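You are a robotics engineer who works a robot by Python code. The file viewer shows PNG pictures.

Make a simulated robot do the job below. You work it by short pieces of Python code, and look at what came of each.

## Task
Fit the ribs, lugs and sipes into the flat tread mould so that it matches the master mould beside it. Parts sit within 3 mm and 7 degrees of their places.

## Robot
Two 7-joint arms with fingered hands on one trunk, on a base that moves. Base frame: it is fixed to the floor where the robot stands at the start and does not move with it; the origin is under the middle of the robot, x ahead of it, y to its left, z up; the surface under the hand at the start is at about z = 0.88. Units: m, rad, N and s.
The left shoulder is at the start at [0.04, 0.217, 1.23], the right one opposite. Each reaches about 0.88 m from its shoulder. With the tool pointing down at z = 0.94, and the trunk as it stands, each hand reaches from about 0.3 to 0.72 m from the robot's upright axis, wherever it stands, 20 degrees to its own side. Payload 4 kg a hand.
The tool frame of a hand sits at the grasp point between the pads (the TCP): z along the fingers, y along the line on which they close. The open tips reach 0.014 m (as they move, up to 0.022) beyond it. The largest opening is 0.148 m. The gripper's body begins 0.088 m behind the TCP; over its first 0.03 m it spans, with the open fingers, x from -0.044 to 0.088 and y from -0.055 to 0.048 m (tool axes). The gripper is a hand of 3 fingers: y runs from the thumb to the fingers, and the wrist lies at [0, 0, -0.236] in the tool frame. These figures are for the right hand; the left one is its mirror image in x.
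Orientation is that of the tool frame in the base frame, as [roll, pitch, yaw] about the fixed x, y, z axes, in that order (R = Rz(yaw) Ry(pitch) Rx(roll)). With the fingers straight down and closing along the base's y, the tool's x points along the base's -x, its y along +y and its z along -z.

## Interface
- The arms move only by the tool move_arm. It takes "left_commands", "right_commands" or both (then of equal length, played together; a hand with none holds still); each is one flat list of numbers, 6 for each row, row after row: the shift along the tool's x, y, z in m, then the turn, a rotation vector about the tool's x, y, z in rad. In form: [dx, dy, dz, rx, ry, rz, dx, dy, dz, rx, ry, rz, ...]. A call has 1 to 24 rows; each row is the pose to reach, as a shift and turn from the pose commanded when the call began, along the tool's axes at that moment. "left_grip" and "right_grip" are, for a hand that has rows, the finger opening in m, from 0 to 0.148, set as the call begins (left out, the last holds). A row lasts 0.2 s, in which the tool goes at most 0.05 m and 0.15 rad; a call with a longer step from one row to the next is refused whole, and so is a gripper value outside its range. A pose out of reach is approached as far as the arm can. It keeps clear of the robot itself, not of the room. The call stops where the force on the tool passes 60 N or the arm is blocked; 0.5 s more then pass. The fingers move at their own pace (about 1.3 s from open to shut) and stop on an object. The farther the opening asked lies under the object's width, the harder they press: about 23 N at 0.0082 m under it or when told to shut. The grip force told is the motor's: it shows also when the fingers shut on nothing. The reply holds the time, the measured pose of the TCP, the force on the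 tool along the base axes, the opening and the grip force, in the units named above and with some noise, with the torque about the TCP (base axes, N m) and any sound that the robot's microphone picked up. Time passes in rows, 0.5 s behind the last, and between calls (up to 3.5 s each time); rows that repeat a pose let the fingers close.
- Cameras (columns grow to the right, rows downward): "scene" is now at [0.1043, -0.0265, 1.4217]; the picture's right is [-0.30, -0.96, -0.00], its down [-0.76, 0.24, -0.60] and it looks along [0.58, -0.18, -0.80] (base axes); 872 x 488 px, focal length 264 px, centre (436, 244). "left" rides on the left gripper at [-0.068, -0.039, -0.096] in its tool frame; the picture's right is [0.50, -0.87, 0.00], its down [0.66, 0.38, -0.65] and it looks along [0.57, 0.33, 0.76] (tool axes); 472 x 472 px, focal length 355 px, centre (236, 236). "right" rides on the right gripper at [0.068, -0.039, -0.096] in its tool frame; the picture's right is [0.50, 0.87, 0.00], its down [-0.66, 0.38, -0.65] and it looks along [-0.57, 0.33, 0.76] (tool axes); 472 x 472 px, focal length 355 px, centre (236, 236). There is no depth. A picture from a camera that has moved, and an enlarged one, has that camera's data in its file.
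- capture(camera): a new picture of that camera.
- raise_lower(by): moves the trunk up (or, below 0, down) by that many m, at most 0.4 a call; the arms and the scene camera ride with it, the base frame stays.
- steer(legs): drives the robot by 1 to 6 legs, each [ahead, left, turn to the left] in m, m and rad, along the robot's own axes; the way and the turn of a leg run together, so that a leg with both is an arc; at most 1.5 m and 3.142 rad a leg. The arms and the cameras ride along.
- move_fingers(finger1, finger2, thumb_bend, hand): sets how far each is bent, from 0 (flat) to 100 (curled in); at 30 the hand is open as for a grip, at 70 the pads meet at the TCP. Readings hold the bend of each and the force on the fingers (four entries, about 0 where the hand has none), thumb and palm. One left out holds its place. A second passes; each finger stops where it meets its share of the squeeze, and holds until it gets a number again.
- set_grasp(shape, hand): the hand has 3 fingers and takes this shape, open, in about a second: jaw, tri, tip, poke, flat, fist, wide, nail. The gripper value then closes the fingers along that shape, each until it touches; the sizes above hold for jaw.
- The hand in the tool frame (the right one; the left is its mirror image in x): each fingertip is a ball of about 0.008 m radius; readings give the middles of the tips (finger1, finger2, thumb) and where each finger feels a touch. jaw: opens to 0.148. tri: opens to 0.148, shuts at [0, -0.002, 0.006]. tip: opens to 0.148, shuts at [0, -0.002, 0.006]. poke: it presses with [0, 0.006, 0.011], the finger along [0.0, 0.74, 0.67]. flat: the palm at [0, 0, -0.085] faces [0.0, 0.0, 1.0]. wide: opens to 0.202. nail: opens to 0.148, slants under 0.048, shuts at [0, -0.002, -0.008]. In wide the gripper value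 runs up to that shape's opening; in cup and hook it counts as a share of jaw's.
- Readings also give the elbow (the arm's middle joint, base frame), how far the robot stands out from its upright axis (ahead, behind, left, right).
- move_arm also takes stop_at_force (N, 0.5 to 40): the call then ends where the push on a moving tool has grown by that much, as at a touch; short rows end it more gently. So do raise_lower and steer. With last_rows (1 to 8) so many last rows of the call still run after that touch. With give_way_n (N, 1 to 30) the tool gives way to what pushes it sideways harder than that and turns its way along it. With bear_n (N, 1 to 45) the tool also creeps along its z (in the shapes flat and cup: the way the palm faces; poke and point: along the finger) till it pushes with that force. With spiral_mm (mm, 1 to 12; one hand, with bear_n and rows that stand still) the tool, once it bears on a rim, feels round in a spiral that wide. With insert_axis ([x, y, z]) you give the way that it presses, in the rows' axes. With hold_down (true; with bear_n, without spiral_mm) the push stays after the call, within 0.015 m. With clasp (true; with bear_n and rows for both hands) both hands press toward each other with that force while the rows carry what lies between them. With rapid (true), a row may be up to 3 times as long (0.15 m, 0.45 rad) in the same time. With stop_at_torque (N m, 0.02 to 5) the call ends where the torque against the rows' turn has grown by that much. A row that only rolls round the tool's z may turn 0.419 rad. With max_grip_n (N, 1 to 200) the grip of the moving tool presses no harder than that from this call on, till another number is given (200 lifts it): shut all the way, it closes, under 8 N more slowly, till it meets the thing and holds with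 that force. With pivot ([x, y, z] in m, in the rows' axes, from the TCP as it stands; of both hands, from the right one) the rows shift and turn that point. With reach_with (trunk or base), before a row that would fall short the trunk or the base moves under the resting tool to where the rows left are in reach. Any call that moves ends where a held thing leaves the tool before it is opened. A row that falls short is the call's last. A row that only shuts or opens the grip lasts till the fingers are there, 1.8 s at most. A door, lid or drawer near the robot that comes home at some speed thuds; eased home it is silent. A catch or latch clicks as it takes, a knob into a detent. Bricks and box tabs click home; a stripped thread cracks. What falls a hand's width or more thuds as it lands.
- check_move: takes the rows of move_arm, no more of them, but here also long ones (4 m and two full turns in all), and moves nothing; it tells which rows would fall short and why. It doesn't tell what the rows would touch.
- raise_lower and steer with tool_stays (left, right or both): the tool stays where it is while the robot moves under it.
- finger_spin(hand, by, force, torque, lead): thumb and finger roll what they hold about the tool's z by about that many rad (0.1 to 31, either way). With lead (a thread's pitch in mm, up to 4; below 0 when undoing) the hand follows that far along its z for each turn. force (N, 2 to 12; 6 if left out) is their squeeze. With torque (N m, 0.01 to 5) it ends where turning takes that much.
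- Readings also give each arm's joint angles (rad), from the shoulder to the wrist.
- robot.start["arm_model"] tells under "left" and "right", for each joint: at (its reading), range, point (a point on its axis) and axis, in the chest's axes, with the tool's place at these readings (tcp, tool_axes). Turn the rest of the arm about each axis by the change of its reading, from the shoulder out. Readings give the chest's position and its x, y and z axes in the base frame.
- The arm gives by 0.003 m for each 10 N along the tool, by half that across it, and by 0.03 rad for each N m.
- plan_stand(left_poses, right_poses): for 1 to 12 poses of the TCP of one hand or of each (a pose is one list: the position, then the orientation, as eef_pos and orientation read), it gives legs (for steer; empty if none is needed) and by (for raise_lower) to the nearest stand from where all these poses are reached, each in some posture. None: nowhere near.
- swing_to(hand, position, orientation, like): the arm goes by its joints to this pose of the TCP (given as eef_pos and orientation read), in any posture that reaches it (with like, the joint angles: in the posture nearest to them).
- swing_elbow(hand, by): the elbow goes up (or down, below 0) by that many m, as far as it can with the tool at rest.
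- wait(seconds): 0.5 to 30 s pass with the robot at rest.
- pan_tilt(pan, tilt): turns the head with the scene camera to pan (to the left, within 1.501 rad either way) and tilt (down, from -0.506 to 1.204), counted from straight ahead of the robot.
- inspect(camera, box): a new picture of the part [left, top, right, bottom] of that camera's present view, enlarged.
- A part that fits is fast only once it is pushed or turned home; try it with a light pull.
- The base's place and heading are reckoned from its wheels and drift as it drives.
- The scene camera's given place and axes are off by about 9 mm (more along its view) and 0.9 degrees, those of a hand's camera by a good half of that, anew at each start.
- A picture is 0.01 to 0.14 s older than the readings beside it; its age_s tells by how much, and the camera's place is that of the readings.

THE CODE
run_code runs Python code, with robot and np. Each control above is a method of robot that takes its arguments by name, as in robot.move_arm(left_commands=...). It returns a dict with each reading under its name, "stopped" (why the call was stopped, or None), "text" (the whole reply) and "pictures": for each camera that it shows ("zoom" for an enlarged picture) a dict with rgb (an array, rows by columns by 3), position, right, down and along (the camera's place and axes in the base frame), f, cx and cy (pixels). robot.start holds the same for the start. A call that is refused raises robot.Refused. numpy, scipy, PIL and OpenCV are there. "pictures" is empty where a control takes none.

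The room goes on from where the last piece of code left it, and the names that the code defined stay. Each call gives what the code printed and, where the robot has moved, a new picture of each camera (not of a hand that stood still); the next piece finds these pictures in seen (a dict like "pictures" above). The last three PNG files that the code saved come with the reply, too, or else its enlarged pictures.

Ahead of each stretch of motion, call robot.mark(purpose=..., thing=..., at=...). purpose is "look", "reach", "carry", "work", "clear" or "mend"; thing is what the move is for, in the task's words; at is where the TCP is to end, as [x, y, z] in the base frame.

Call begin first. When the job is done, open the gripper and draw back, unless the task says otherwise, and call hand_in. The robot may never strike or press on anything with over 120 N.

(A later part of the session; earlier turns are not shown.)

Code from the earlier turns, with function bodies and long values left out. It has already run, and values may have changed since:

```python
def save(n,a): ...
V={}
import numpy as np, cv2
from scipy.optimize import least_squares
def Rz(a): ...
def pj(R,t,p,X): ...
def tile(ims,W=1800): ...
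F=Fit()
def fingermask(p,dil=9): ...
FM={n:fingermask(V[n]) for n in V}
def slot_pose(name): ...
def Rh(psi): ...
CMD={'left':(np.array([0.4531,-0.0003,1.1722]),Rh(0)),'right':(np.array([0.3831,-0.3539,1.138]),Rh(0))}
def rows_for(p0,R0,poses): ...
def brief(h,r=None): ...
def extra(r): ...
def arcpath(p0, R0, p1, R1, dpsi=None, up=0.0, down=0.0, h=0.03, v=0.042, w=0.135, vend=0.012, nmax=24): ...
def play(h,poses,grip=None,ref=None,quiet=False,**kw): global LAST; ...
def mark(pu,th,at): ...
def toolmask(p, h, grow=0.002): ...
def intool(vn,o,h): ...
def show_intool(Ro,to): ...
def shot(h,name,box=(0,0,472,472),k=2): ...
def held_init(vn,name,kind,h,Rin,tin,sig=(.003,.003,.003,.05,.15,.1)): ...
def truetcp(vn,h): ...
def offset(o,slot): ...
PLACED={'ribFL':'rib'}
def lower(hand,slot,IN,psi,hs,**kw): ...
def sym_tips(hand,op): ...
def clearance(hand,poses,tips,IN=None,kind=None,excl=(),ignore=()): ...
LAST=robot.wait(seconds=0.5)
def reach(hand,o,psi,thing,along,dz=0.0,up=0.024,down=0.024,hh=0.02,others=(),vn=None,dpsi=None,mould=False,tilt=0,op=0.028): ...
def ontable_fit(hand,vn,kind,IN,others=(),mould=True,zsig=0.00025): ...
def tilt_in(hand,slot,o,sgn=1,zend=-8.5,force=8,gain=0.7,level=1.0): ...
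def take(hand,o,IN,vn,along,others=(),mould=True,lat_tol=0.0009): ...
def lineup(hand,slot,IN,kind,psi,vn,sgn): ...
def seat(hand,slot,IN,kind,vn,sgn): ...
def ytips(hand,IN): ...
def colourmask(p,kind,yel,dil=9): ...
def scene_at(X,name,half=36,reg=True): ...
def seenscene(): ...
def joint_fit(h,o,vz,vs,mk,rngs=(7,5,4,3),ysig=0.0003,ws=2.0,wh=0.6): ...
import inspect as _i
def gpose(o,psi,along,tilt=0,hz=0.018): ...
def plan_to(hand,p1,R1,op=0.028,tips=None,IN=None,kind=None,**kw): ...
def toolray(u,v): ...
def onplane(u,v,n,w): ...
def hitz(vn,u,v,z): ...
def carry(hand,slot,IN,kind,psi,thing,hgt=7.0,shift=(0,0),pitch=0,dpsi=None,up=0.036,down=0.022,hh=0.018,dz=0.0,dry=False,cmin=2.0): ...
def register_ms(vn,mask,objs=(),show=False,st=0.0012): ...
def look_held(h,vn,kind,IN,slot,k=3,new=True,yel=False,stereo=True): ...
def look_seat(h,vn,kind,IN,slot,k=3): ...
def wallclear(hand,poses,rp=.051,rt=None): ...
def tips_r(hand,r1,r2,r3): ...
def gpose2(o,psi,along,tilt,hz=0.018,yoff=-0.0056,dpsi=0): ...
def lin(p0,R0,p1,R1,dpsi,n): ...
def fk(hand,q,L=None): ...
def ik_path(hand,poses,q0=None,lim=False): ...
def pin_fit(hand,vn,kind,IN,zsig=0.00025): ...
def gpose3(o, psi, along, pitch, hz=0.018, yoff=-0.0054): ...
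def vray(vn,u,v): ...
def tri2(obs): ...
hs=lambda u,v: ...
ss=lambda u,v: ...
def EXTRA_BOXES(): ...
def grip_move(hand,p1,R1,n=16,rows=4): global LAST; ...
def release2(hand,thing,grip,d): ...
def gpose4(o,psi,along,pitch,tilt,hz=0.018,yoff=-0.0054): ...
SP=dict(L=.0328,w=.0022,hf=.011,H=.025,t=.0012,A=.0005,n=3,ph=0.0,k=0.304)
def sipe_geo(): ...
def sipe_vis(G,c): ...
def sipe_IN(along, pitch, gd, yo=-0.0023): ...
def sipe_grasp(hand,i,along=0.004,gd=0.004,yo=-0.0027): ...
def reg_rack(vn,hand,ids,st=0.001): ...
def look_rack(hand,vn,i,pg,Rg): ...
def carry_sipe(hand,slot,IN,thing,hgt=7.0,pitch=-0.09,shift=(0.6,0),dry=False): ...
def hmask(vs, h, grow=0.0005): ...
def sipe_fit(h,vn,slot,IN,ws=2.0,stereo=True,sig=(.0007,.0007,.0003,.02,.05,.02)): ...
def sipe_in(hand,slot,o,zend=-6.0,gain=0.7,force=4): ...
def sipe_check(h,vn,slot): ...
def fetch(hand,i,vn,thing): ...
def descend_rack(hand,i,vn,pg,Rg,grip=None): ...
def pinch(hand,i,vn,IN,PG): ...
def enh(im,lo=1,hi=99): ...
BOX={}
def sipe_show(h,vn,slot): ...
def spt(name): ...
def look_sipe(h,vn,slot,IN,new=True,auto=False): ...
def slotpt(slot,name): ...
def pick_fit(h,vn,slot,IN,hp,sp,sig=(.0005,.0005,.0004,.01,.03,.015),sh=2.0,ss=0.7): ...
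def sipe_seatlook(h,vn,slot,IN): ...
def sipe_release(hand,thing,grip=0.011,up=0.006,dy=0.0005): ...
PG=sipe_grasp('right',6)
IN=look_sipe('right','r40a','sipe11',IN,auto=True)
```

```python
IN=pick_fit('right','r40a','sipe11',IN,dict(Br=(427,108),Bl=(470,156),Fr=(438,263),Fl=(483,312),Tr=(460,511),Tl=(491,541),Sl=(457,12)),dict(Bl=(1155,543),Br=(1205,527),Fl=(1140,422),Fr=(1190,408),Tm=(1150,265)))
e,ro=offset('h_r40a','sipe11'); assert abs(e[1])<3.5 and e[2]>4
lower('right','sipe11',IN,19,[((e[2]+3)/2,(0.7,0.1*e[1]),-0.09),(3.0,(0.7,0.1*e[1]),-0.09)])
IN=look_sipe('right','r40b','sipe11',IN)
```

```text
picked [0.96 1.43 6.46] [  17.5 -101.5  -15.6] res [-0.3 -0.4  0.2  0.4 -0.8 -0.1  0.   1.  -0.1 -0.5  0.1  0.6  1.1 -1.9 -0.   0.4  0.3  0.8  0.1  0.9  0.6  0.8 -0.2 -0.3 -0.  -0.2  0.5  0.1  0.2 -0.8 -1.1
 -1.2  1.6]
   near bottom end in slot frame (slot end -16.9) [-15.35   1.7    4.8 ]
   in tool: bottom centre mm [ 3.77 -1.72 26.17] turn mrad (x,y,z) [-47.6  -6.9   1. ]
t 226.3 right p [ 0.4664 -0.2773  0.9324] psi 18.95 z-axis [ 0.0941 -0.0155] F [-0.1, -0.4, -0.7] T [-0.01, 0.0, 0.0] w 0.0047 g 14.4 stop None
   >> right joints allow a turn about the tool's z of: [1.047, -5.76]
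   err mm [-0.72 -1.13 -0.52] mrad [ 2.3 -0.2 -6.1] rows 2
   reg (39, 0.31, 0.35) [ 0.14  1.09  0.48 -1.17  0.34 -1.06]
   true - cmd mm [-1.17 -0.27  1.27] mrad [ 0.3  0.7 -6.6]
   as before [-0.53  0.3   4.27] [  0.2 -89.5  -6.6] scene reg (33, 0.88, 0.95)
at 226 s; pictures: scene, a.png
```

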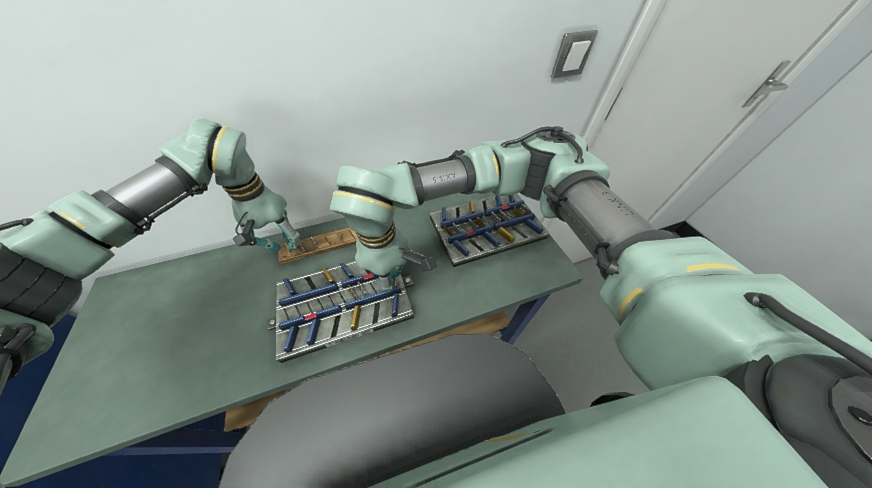

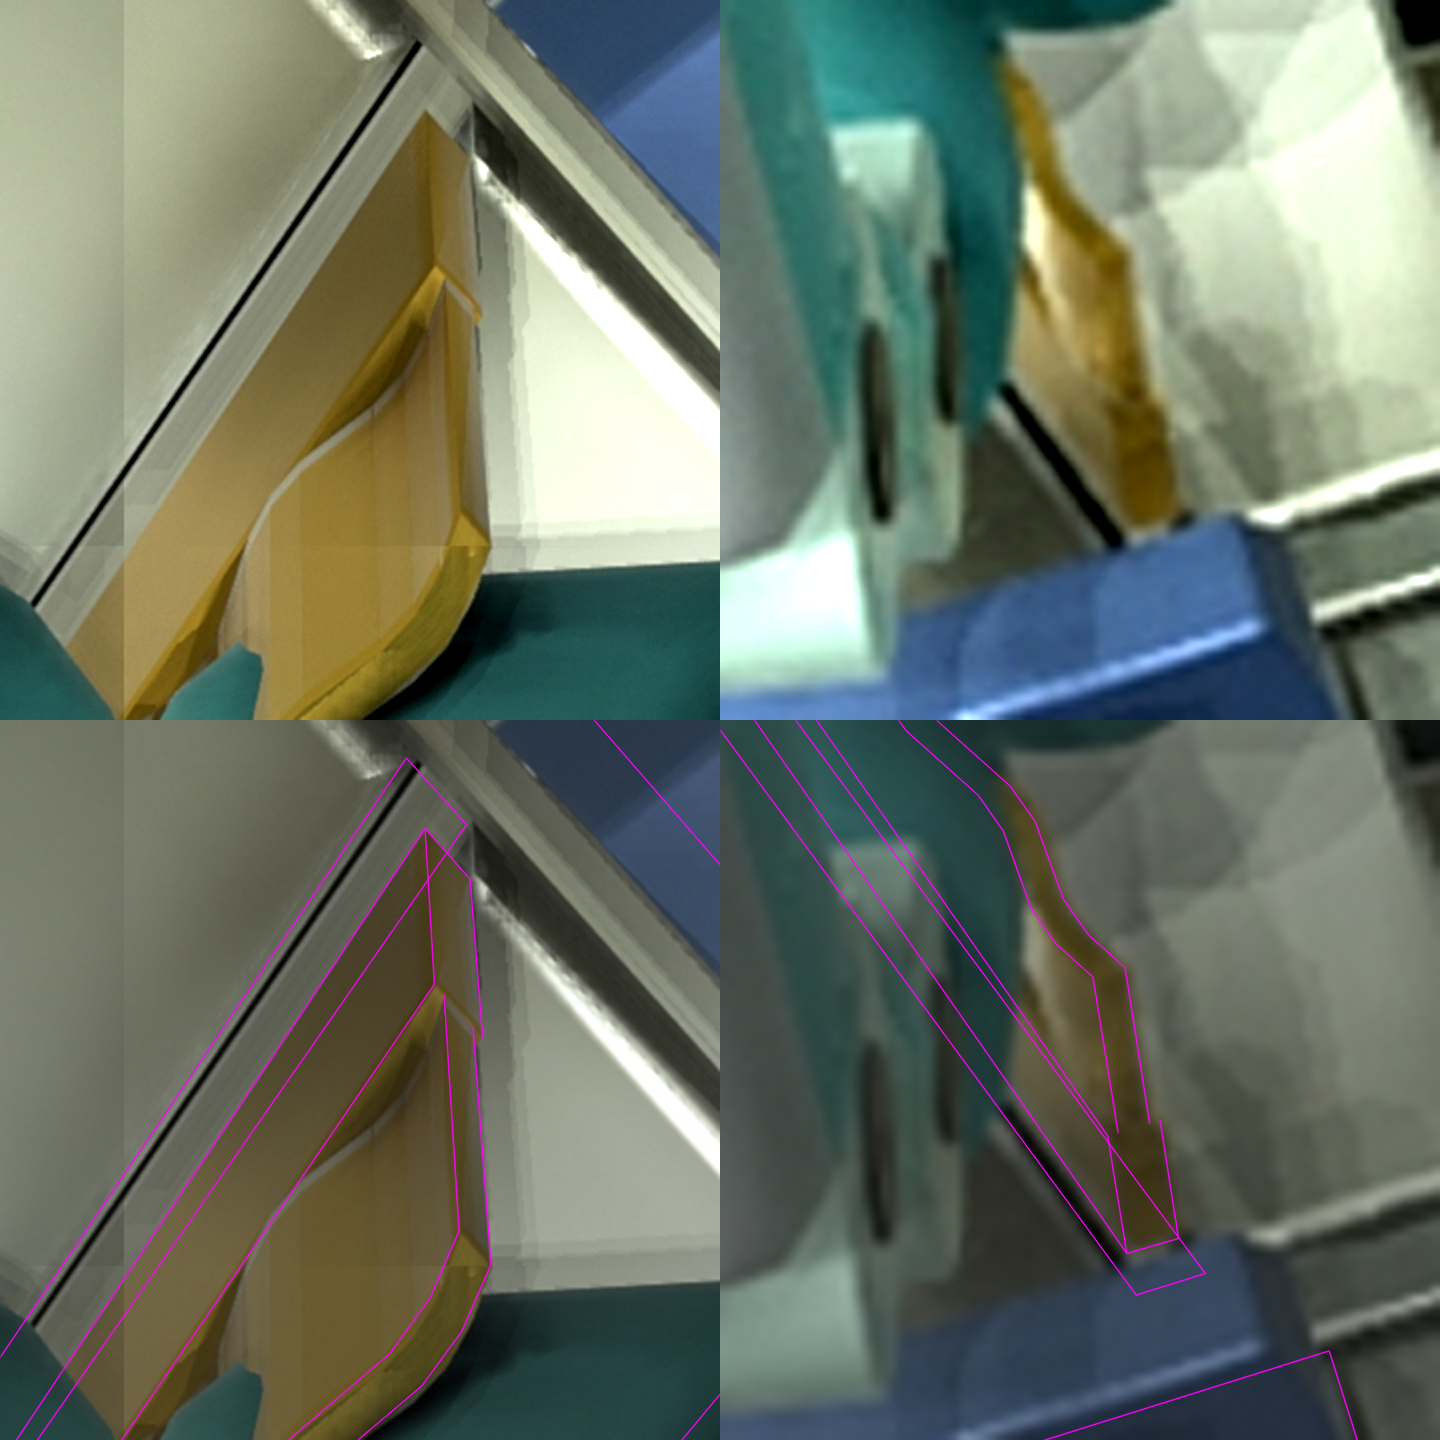

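```python
IN=pick_fit('right','r40b','sipe11',IN,dict(Br=(427,110),Bl=(470,158),Fr=(438,265),Fl=(483,314),Tr=(460,512),Tl=(491,542),Sr=(416,41),Sl=(472,104)),dict(Bl=(1128,531),Br=(1178,516),Tm=(1110,252)))
e,ro=offset('h_r40b','sipe11'); assert abs(e[1])<0.8 and abs(e[0])<1.5
sipe_in('right','sipe11','h_r40b',zend=-6.3,gain=0.85)
sipe_seatlook('right','r40c','sipe11',IN)
```

```text
picked [-0.41  0.21  4.15] [  1.1 -90.8  -6.7] res [-0.3 -0.1  0.2  0.6 -0.7 -0.   0.1  1.1 -0.  -0.4  0.2  0.6 -0.3 -1.4  0.7 -0.5  0.6  0.8  0.9  0.8  0.8  0.5  0.1  0.1 -0.3 -0.   0.  -0.1  0.1 -0.1 -0. ]
   near bottom end in slot frame (slot end -16.9) [-16.74   0.32   2.66]
   in tool: bottom centre mm [ 3.71 -1.66 26.28] turn mrad (x,y,z) [-48.5  -8.2   1.1]
[(('fingers', 'ribFR'), 1.4, 0), (('fingers', 'ribNR'), 2.7, 0), (('fingers', 'plate'), 6.2, 0), (('fingers', 'lugN6'), 11.8, 0)]
t 228.3 right p [ 0.4691 -0.2763  0.9223] psi 19.36 z-axis [ 0.0118 -0.0516] F [0.1, 0.4, 0.3] T [-0.01, 0.04, 0.0] w 0.0047 g 14.1 stop None
   >> right joints allow a turn about the tool's z of: [1.047, -5.411]
   err mm [ 0.35 -0.48 -1.18] mrad [-3.9 -3.7  3.4] rows 9
   reg (42, 0.4, 0.45) [ 0.06  0.11  0.18 -0.26  0.04 -1.52]
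   if unmoved in hand [ 0.44 -0.22 -5.9 ] [-3.9 -1.2 -5.2]
   true - cmd mm [0.41 0.05 0.4 ]
at 228 s; pictures: scene, right, a.png
```

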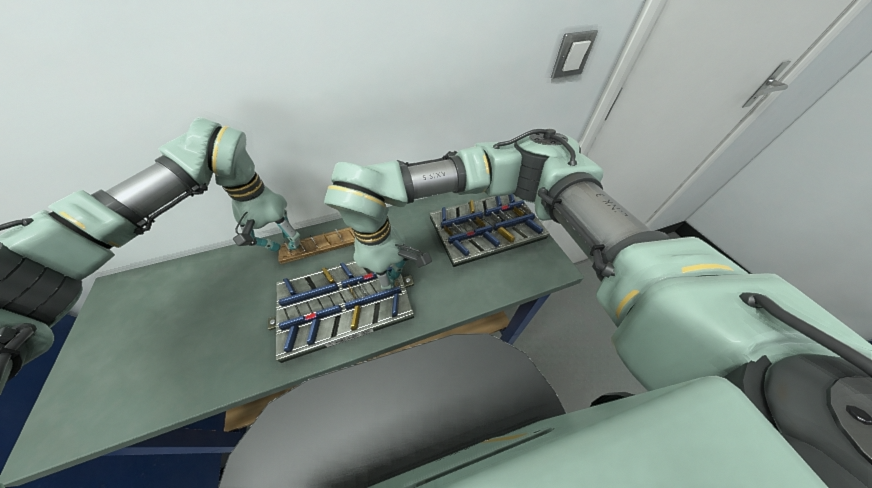

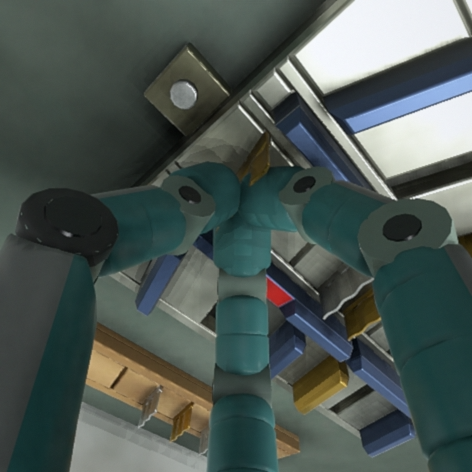

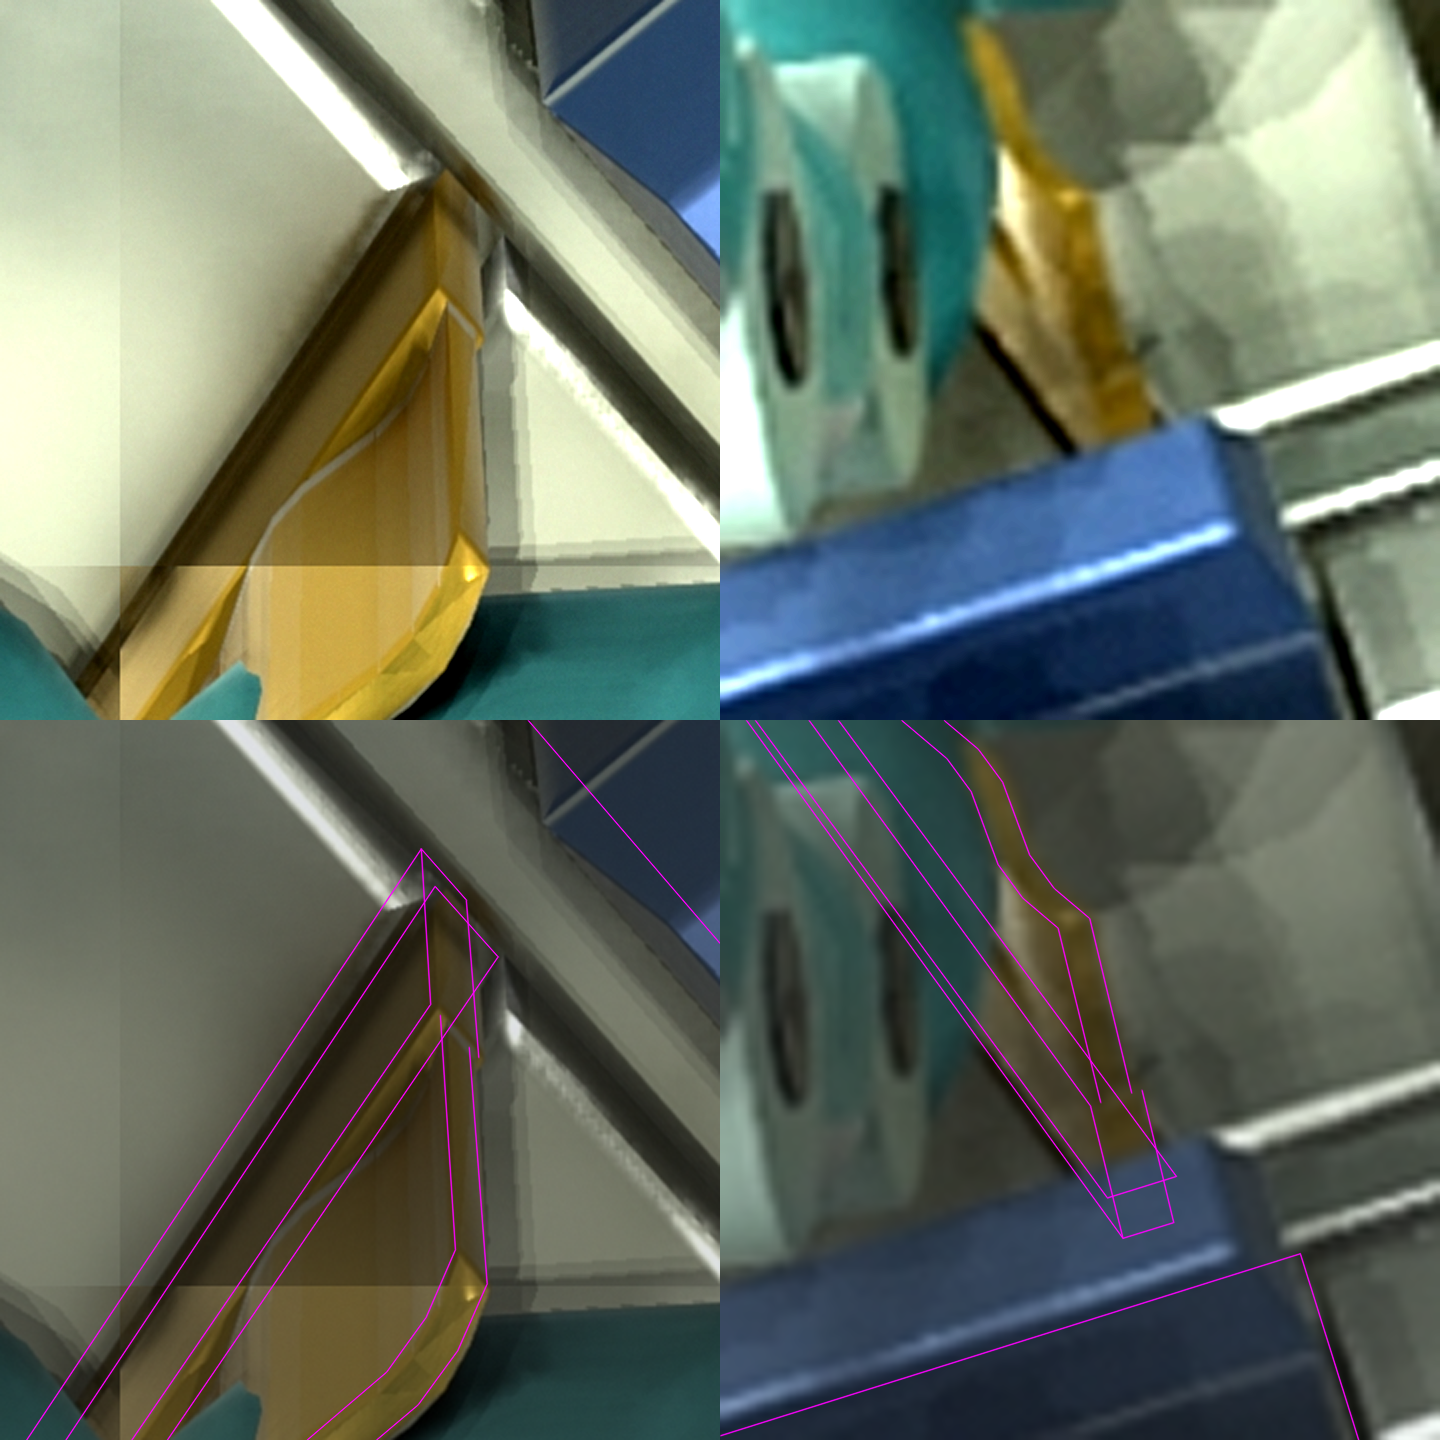

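```python
sipe_release('right','gold sipe',grip=0.012,up=0.005); PLACED['sipe11']='sipe'
sipe_check('right','r40d','sipe11')
```

```text
[(('fingers', 'ribFR'), 1.5, 0), (('fingers', 'ribNR'), 2.3, 0), (('fingers', 'plate'), 11.1, 0), (('fingers', 'lugN6'), 11.4, 0)]
t 230.2 right p [ 0.4676 -0.2771  0.9269] psi 19.42 z-axis [ 0.0128 -0.0512] F [0.0, 0.0, 0.1] T [-0.03, 0.0, 0.0] w 0.0119 g 0.1 stop None
   >> right joints allow a turn about the tool's z of: [1.047, -5.411]
   tips [[0.012, 0.0064, 0.0067], [-0.0118, 0.0075, 0.0058], [-0.0003, -0.0138, 0.0066]] [0.1, 0.0, 0.0, 0.0, 0.1, 0.0]
   reg (45, 0.22, 0.42) [ 0.15  0.57  0.14 -0.11  0.41 -1.61]
   hand 0.76 [-0.1   0.19 -9.18] [41.1 -3.2 -1.6]
at 230 s; pictures: scene, right, a.png
```

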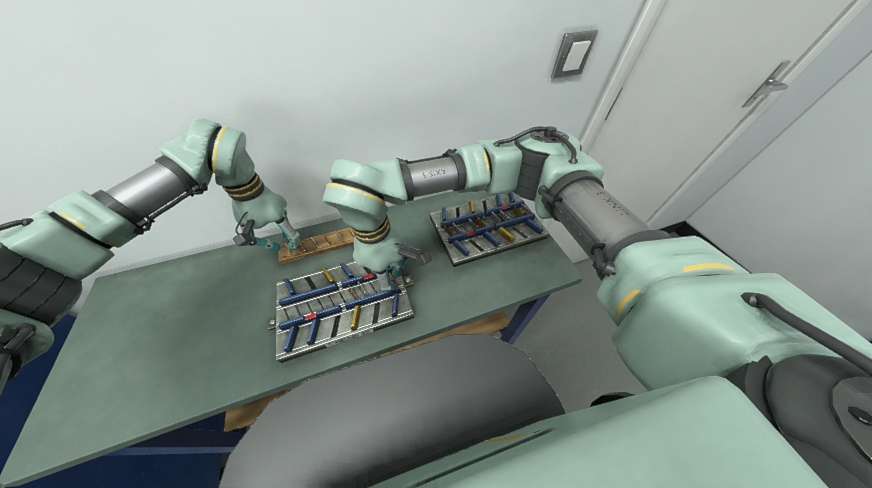

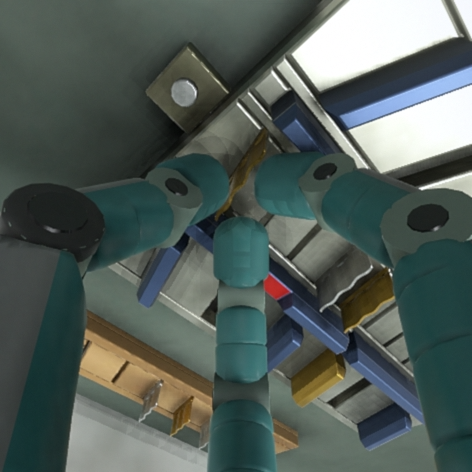

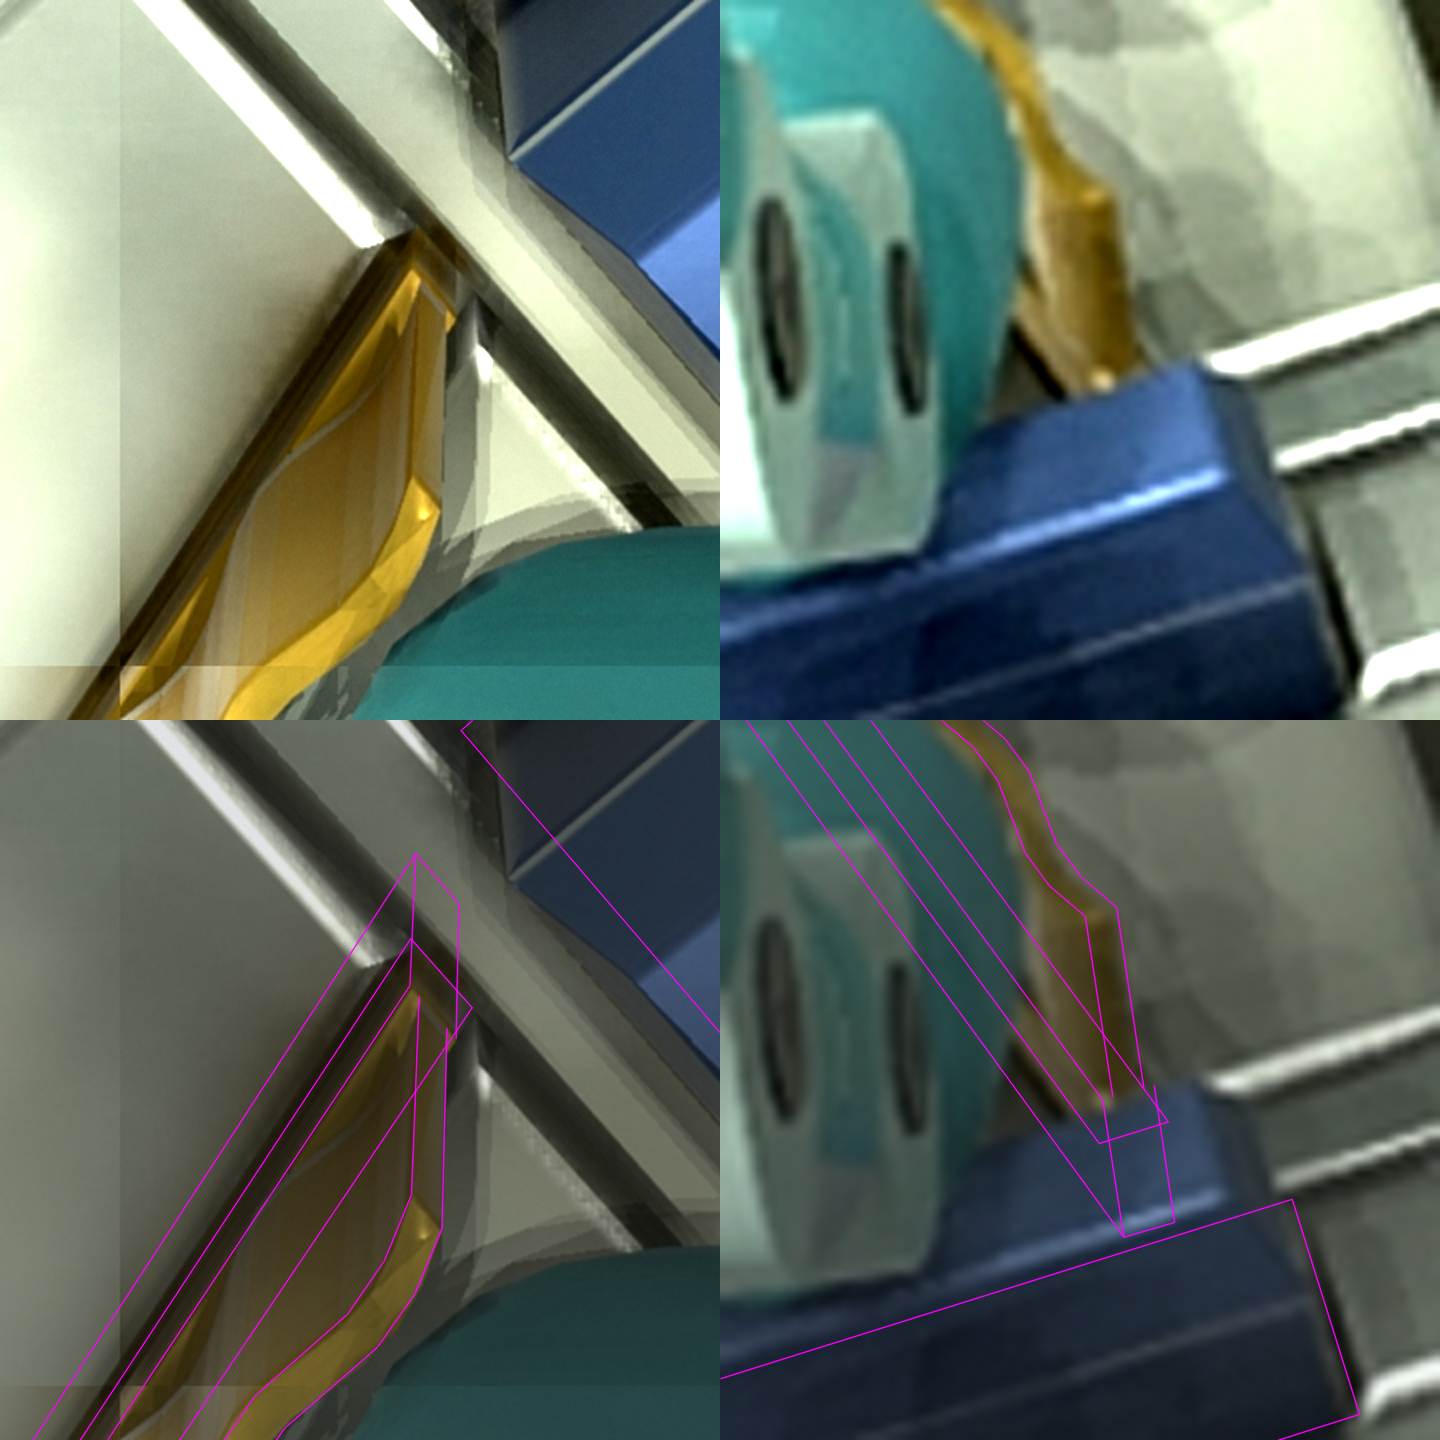

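```python
p0,R0=CMD['right']; pk=np.array([0.41,-0.56,1.03]); Rk=Rh(np.radians(10))
mark('clear','gold sipe',pk)
up=[(p0+[0,0,.015],R0),(p0+[-.001,-.008,.04],R0)]
path=arcpath(*up[-1],pk,Rk,h=0.02)
print(robot.check_move(right_commands=rows_for(p0,R0,up+path))['text'][:200],len(path))
print([ (np.round(e,2).tolist()) for q,e,r in ik_path('right',up+path)][-1])
play('right',up,ref=CMD['right'],quiet=True); CMD['right']=up[-1]
play('right',path,grip=0.08,ref=CMD['right']); CMD['right']=path[-1]
pg,Rg=sipe_grasp('left',1); look_rack('left','l34',1,pg,Rg)
```

```text
every row is in reach
right fingertips at the last pose, as now bent (base frame): [[0.398, -0.557, 1.022], [0.421, -0.552, 1.022], [0.413, -0.575, 1.022]] 11
[0.26, -0.79, 1.22]
t 234.5 right p [ 0.4092 -0.5602  1.0277] psi 10.00 z-axis [0.0002 0.0047] F [-0.1, -0.5, -0.2] T [0.0, 0.02, 0.02] w 0.0796 g 0.1 stop None
   >> right joints allow a turn about the tool's z of: [1.745, -4.887]
   err mm [-0.8 -0.2 -2.3] mrad [ 4.7 -0.2  0.1] rows 11
reg 112 0.54 [ 1.36 -0.28 -0.16  0.06  0.62 -0.59]
   in tool: bottom centre mm [ 2.29 -4.02 42.92] turn mrad (x,y,z) [-5.1  1.4  2.4]
   off target mm [  1.28   1.84 -17.1 ] mrad [ 5.1 -1.4 -2.4]
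at 235 s; pictures: scene, right, a.png
```

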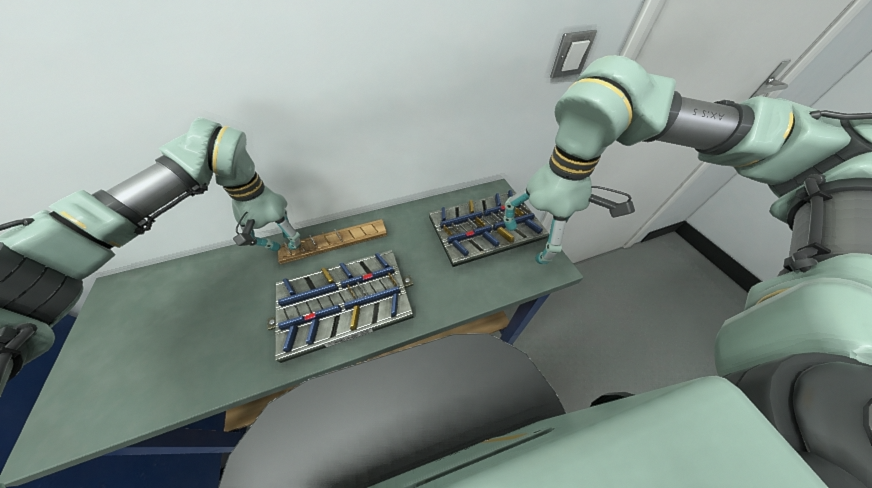

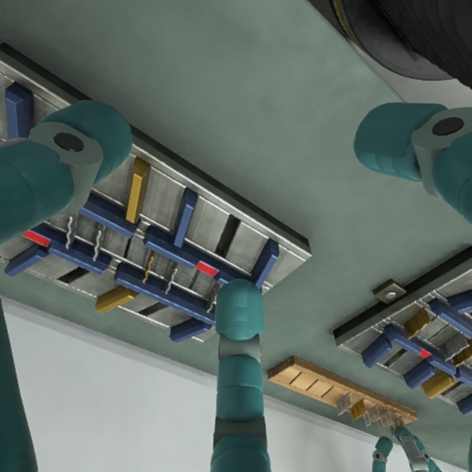

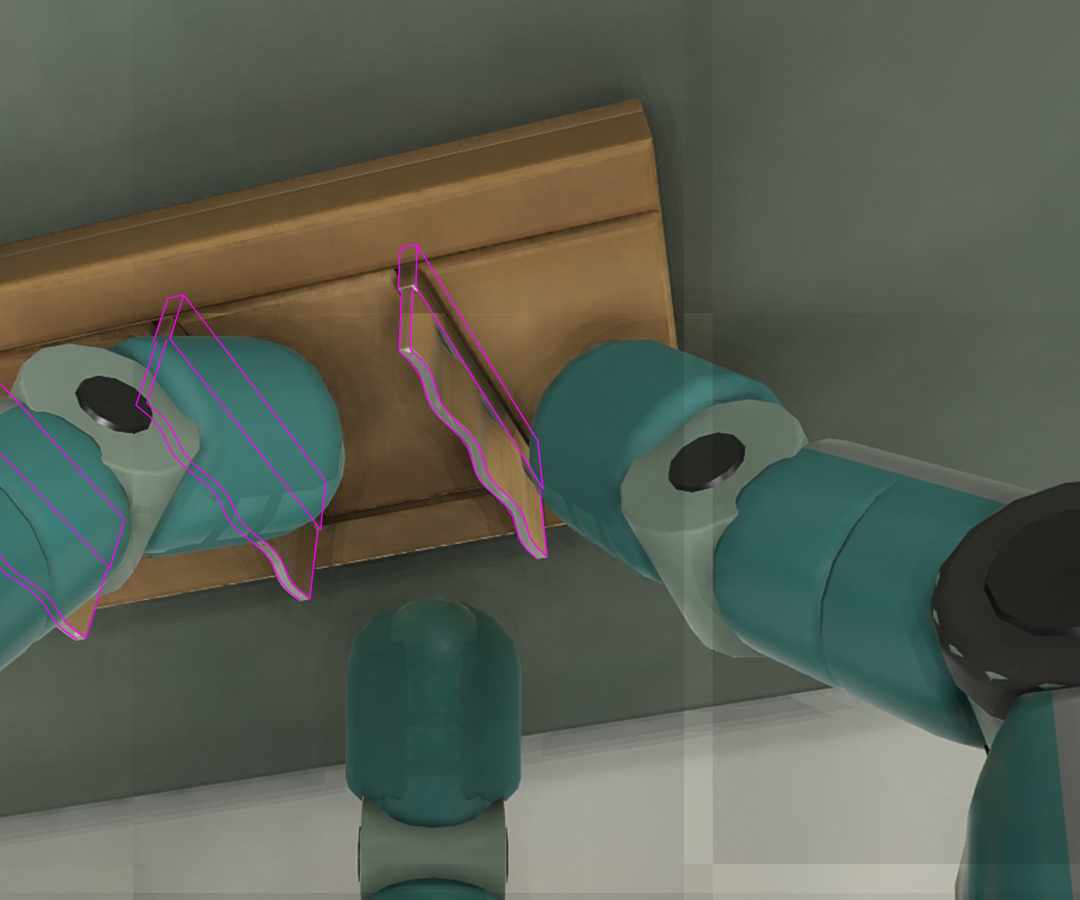

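```python
mark('reach','silver sipe',pg)
IN,PG=descend_rack('left',1,'l35',pg,Rg,grip=0.020)
```

```text
reg 112 0.54 [ 1.36 -0.28 -0.16  0.05  0.63 -0.58]
   in tool: bottom centre mm [ 2.29 -4.02 42.92] turn mrad (x,y,z) [-5.1  1.4  2.4]
   off target mm [  1.28   1.84 -17.1 ] mrad [ 5.1 -1.4 -2.4]
t 236.3 left p [ 0.628  -0.0593  0.9113] psi -161.03 z-axis [-0.0007 -0.004 ] F [0.3, 0.3, 0.5] T [0.0, 0.03, 0.03] w 0.0195 g 0.0 stop None
   >> left joints allow a turn about the tool's z of: [5.236, -1.047]
   err mm [-0.94  1.5  -0.6 ] mrad [-4.   0.7 -6. ] rows 3
reg 155 0.5 [ 0.42 -0.75 -0.09 -2.1   1.06  1.58]
   in tool: bottom centre mm [ 3.84 -1.57 25.03] turn mrad (x,y,z) [ 5.   3.1 -4.6]
   off target mm [-0.27 -0.98  0.76] mrad [-5.  -3.1  4.6]
at 236 s; pictures: scene, left, a.png
```

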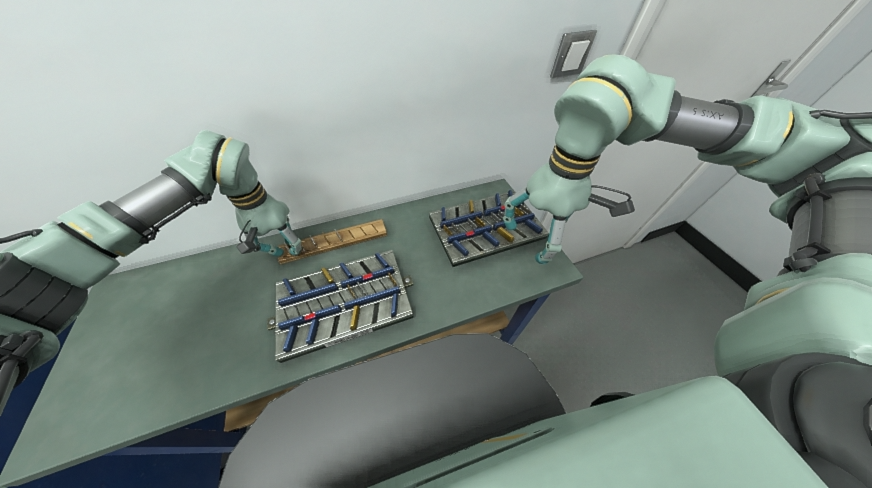

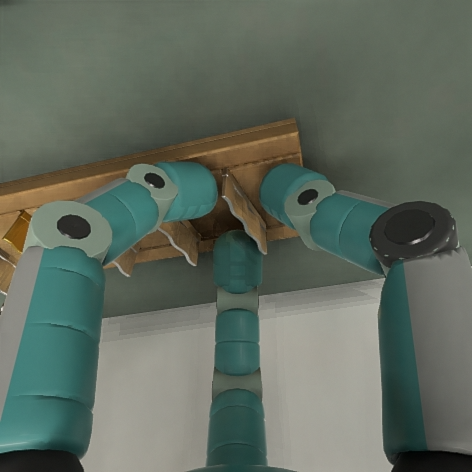

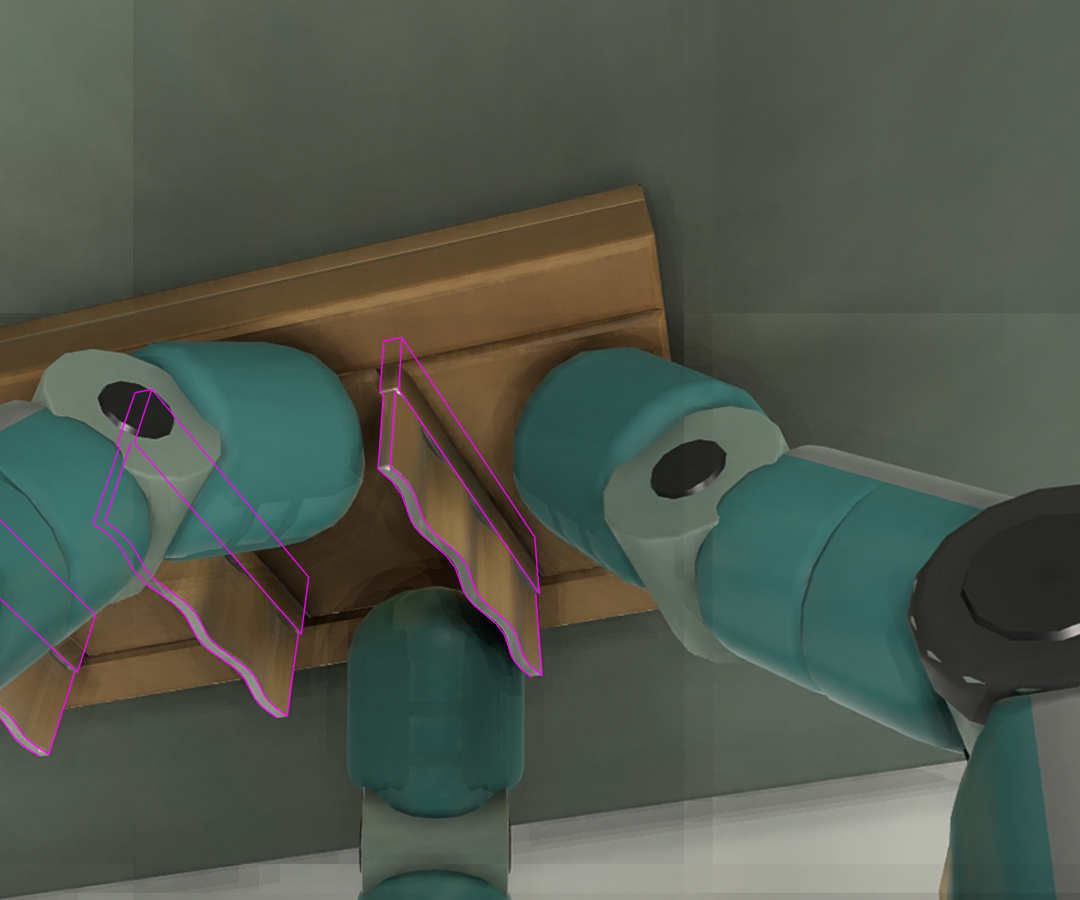

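```python
IN=pinch('left',1,'l36',IN,PG)
```

```text
t 237.7 left p [ 0.628  -0.0617  0.9112] psi -161.03 z-axis [-0.0007 -0.004 ] F [0.1, 1.5, -1.6] T [0.05, 0.03, 0.01] w 0.0043 g 14.1 stop None
   tips [[-0.0065, 0.0048, 0.0043], [0.0059, 0.005, 0.0049], [0.0004, -0.0075, 0.0064]] [11.6, 11.5, 0.1, 0.0, 14.4, 0.0] [[-0.0034, 0.0023, 0.0042], [0.0026, 0.002, 0.0037], [-0.0005, -0.0033, 0.0056]]
   shift [ 0.   1.  -0.8] [0.1, 0.45, 0.21]
   reg 86 0.71 [ 0.06  0.35  0.86 -1.73  0.51  0.64]
   fit (25, np.float64(1.23)) [-1.2  0.2  0.1 -5.2  4.9 -3.6]
   in tool: bottom centre mm [ 3.48 -2.38 25.79] turn mrad (x,y,z) [8.  6.7 0. ]
at 238 s; pictures: scene, left, b.png
```

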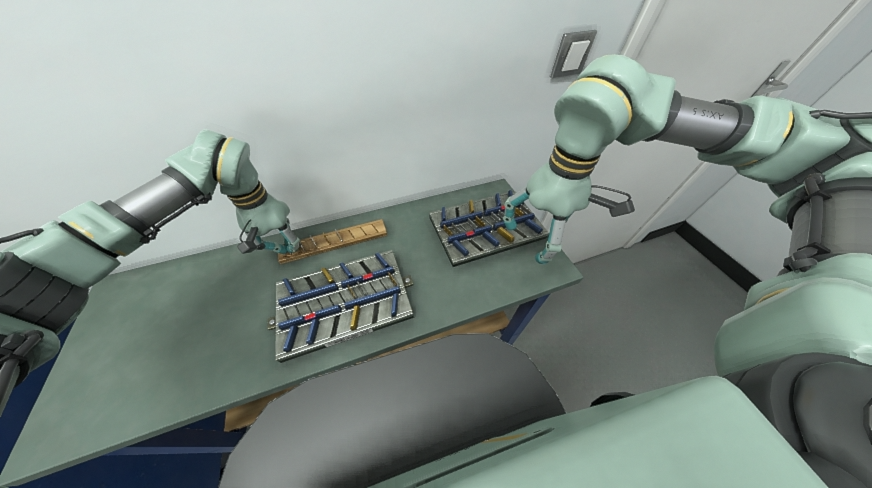

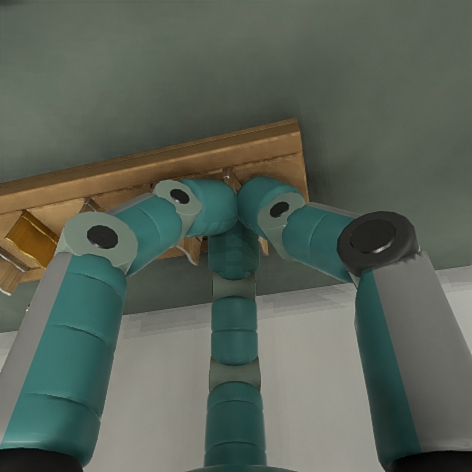

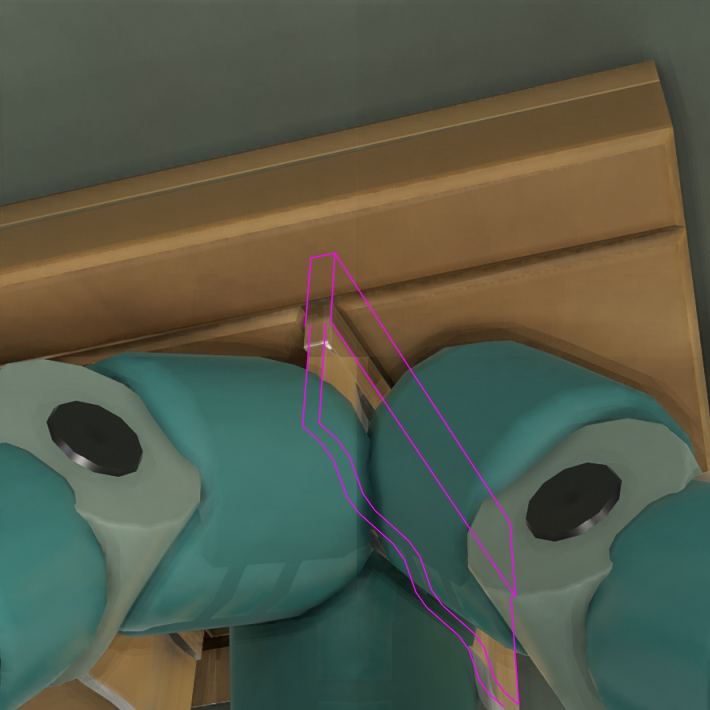

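```python
ZB={'right':(165,90,313,238),'left':(165,122,313,270)}
shot('left','l36z',box=ZB['left'],k=6); FM['l36z']=toolmask(V['l36z'],'left',-0.0008)|fingermask(V['l36z'],13)
save('a.png',tile([F.draw('l36z',['rs1','rs2','rs3']),F.draw('l36',['rs1','rs2','rs3','rs4','rs5'],[0,400,900,1000],1.0)]))
show_intool(*intool('l36z','rs1','left'))
```

```text
in tool: bottom centre mm [ 4.53 -1.8  25.91] turn mrad (x,y,z) [ 3.1  3.1 -5.2]
at 238 s; pictures: a.png
```

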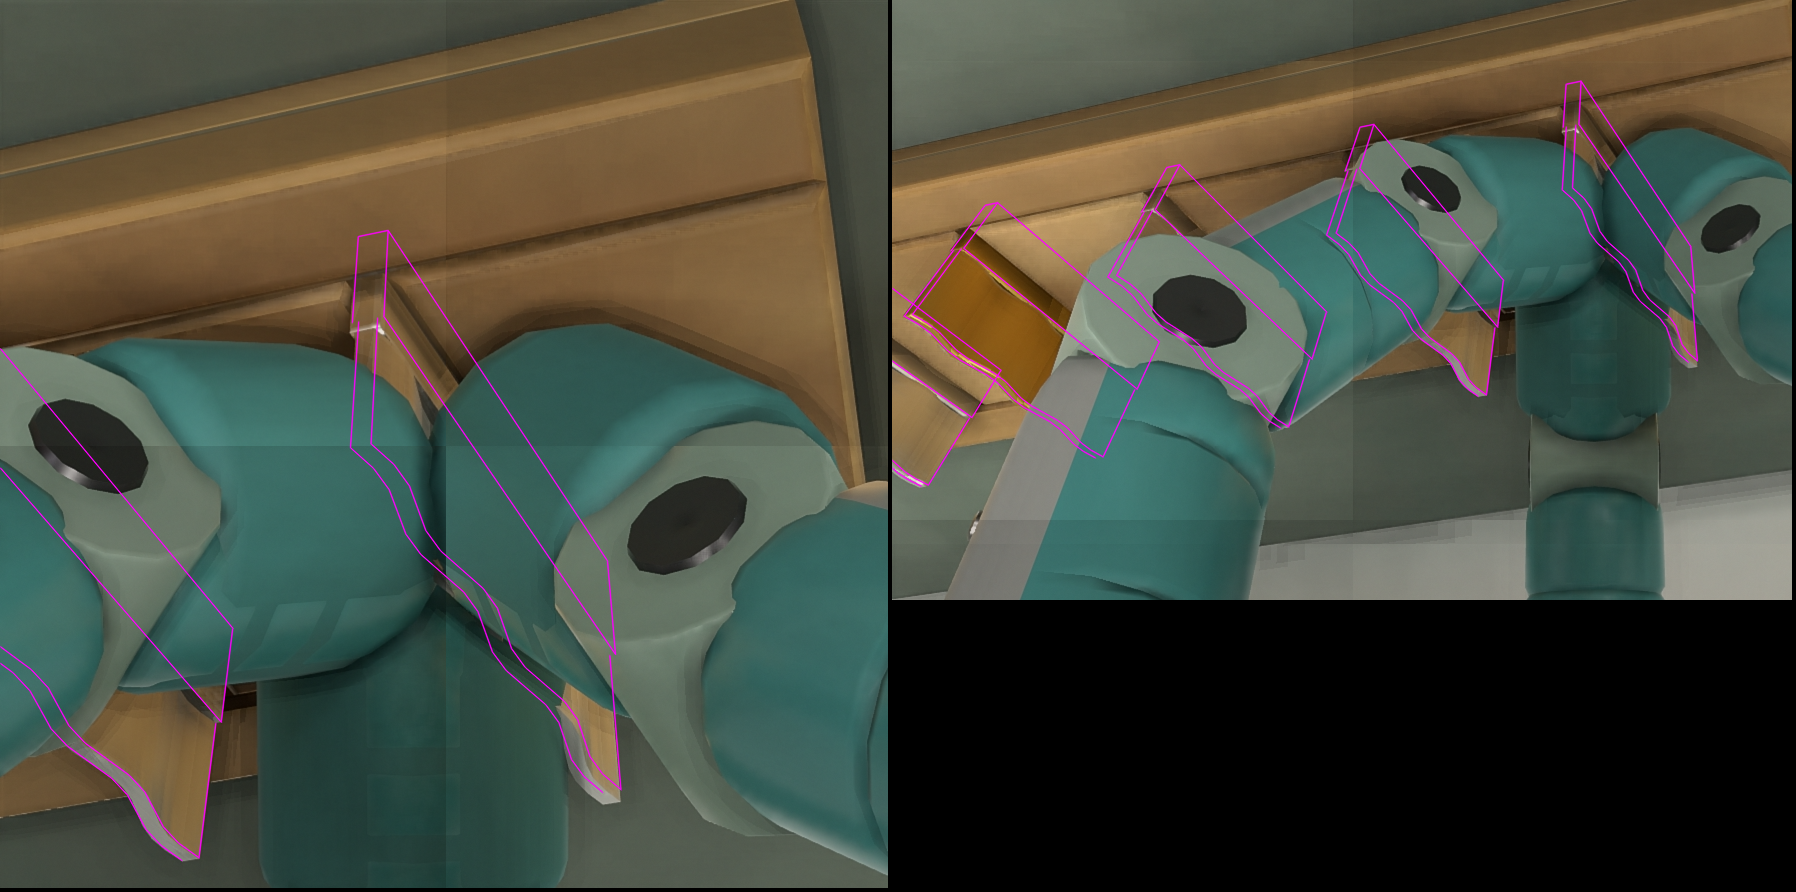

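```python
def spt(name):
    L,w,hf,H,t,k=[SP[x] for x in('L','w','hf','H','t','k')]; z={'B':0,'F':hf,'T':H,'U':H}[name[0]]; hw=t/2 if name[0] in'TU' else w/2; y={'r':-hw,'l':hw,'m':0}[name[1]]
    return np.array([(L if name[0]=='U' else -L)/2+k*y,y,z])
def pick_fit(h,vn,slot,IN,hp,sp,zp={},sig=(.0005,.0005,.0004,.01,.03,.015),sh=2.0,ss=0.7):
    o='h_'+vn; vz=vn+'z'; vs=vn+'s'; bz,b=BOX.get(vn,([0]*4,[0]*4)); pid='n.'+V[vz]['pid']; n0=F.v[pid].copy(); a=slot_pose(slot)[1]
    held_init(vz,o,'sipe',h,*IN,sig=sig); x0=F.v['o.'+o].copy(); flip=Rz(np.pi) if np.cos(x0[3]-a)<0 else np.eye(3)
    obs=[(vz,n,np.array([bz[0]+(u+.5)/2-.5,bz[1]+(v+.5)/2-.5]),sh) for n,(u,v) in hp.items()]+[(vz,n,np.array(uv,float),sh) for n,uv in zp.items()]+[(vs,n,np.array([b[0]+(u-720+.5)/8-.5,b[1]+(v+.5)/8-.5]),ss) for n,(u,v) in sp.items()]
    S=np.r_[sig,.001,.001,.0006] if (sp or any(n[0]=='S' for n in hp)) else np.r_[sig,1e-6,1e-6,1e-6]
    def res(d):
        F.v[pid][:3]=n0[:3]+d[6:]; F.v['o.'+o][:]=x0+d[:6]; F.v['o.'+o][:3]+=d[6:]; Ro,to=F.pose(o); r=[]
        for v,n,uv,s in obs:
            R_,t_=F.cam(V[v]); X=slotpt(slot,n) if n[0]=='S' else Ro@flip@spt(n[:2])+to; dd=(pj(R_,t_,V[v],X[None])[0]-uv)/s
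            if n.endswith('~'):
                e=pj(R_,t_,V[v],(X+Ro@flip@[.003,0,0])[None])[0]-pj(R_,t_,V[v],X[None])[0]; e/=np.linalg.norm(e); dd=np.array([dd[0]*e[1]-dd[1]*e[0]])
            r+=list(dd)
        return np.r_[r,d/S]
    s=least_squares(res,np.zeros(9),x_scale=S,loss='soft_l1'); r=res(s.x); print('   picked',*offset(o,slot),'res',np.round(r,1))
    Ro,to=F.pose(o); c,a=slot_pose(slot); print('   near bottom end in slot frame (slot end -16.9)',np.round(Rz(-a)@(Ro@flip@spt('Bm')+to-c)*1000,2))
    IN2=intool(vz,o,h); show_intool(*IN2); CMD[h]=truetcp(vn,h); return IN2
for f_ in (look_sipe,sipe_seatlook,sipe_check,pinch):
    s_=_i.getsource(f_).replace("(165,90,313,238) if h=='right' else (160,105,308,253)","ZB[h]").replace("(165,90,313,238) if hand=='right' else (160,105,308,253)","ZB[hand]"); exec(s_)
ZP=dict(Ur=(603,803),Ul=(620,801))
IN=pick_fit('left','l36','sipe5',intool('l36z','rs1','left'),{},{},zp=dict(Fr=(352,335),Fl=(381,329),**ZP))
carry_sipe('left','sipe5',IN,'silver sipe')
IN=look_sipe('left','l37a','sipe5',IN)
save('b.png',F.draw('l37az',['h_l37a','mould']))
```

```text
picked [192.28  27.96 -17.13] [4.5 2.5 0.2] res [-0.4  0.1  0.8 -0.  -0.4  0.   0.2 -0.4  1.1 -0.2  1.   0.3  0.2  0.2  0.   0.   0. ]
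   near bottom end in slot frame (slot end -16.9) [175.88  27.96 -17.09]
   in tool: bottom centre mm [ 5.01 -1.51 25.5 ] turn mrad (x,y,z) [ 7.6  0.6 -8.5]
11 [(('part', 'ribFL'), 5.1, 34), (('part', 'plate'), 5.5, 34), (('part', 'ribNL'), 6.3, 32), (('fingers', 'ribNL'), 8.5, 34)] (33.1, 'wrist', 0, 44) [0.916, 0.924, 0.941, 0.955, 0.957, 0.958, 0.957, 0.956, 0.954, 0.946, 0.936]
t 240.4 left p [ 0.453  -0.1537  0.9356] psi -161.08 z-axis [0.0859 0.0204] F [-0.1, 0.8, -1.1] T [-0.01, -0.01, 0.01] w 0.0043 g 14.3 stop None
   >> left joints allow a turn about the tool's z of: [6.283, -0.349]
   err mm [-1.18 -2.28  0.  ] mrad [-2.1  0.8 -0.7] rows 11
   tips [[-0.0052, 0.0041, 0.0037], [0.0062, 0.0042, 0.004], [0.0004, -0.0075, 0.0064]]
   reg (141, 0.54, 0.97) [ 0.14 -0.43  0.25 -3.22 -0.16 -3.46]
   true - cmd mm [-1.18 -1.95 -0.16] mrad [-5.7  1.3 -4.4]
   as before [-1.23 -1.61  6.81] [ -5.2 -86.8  -4.2] scene reg (64, 0.64, 0.88)
at 240 s; pictures: scene, left, a.png, b.png
```

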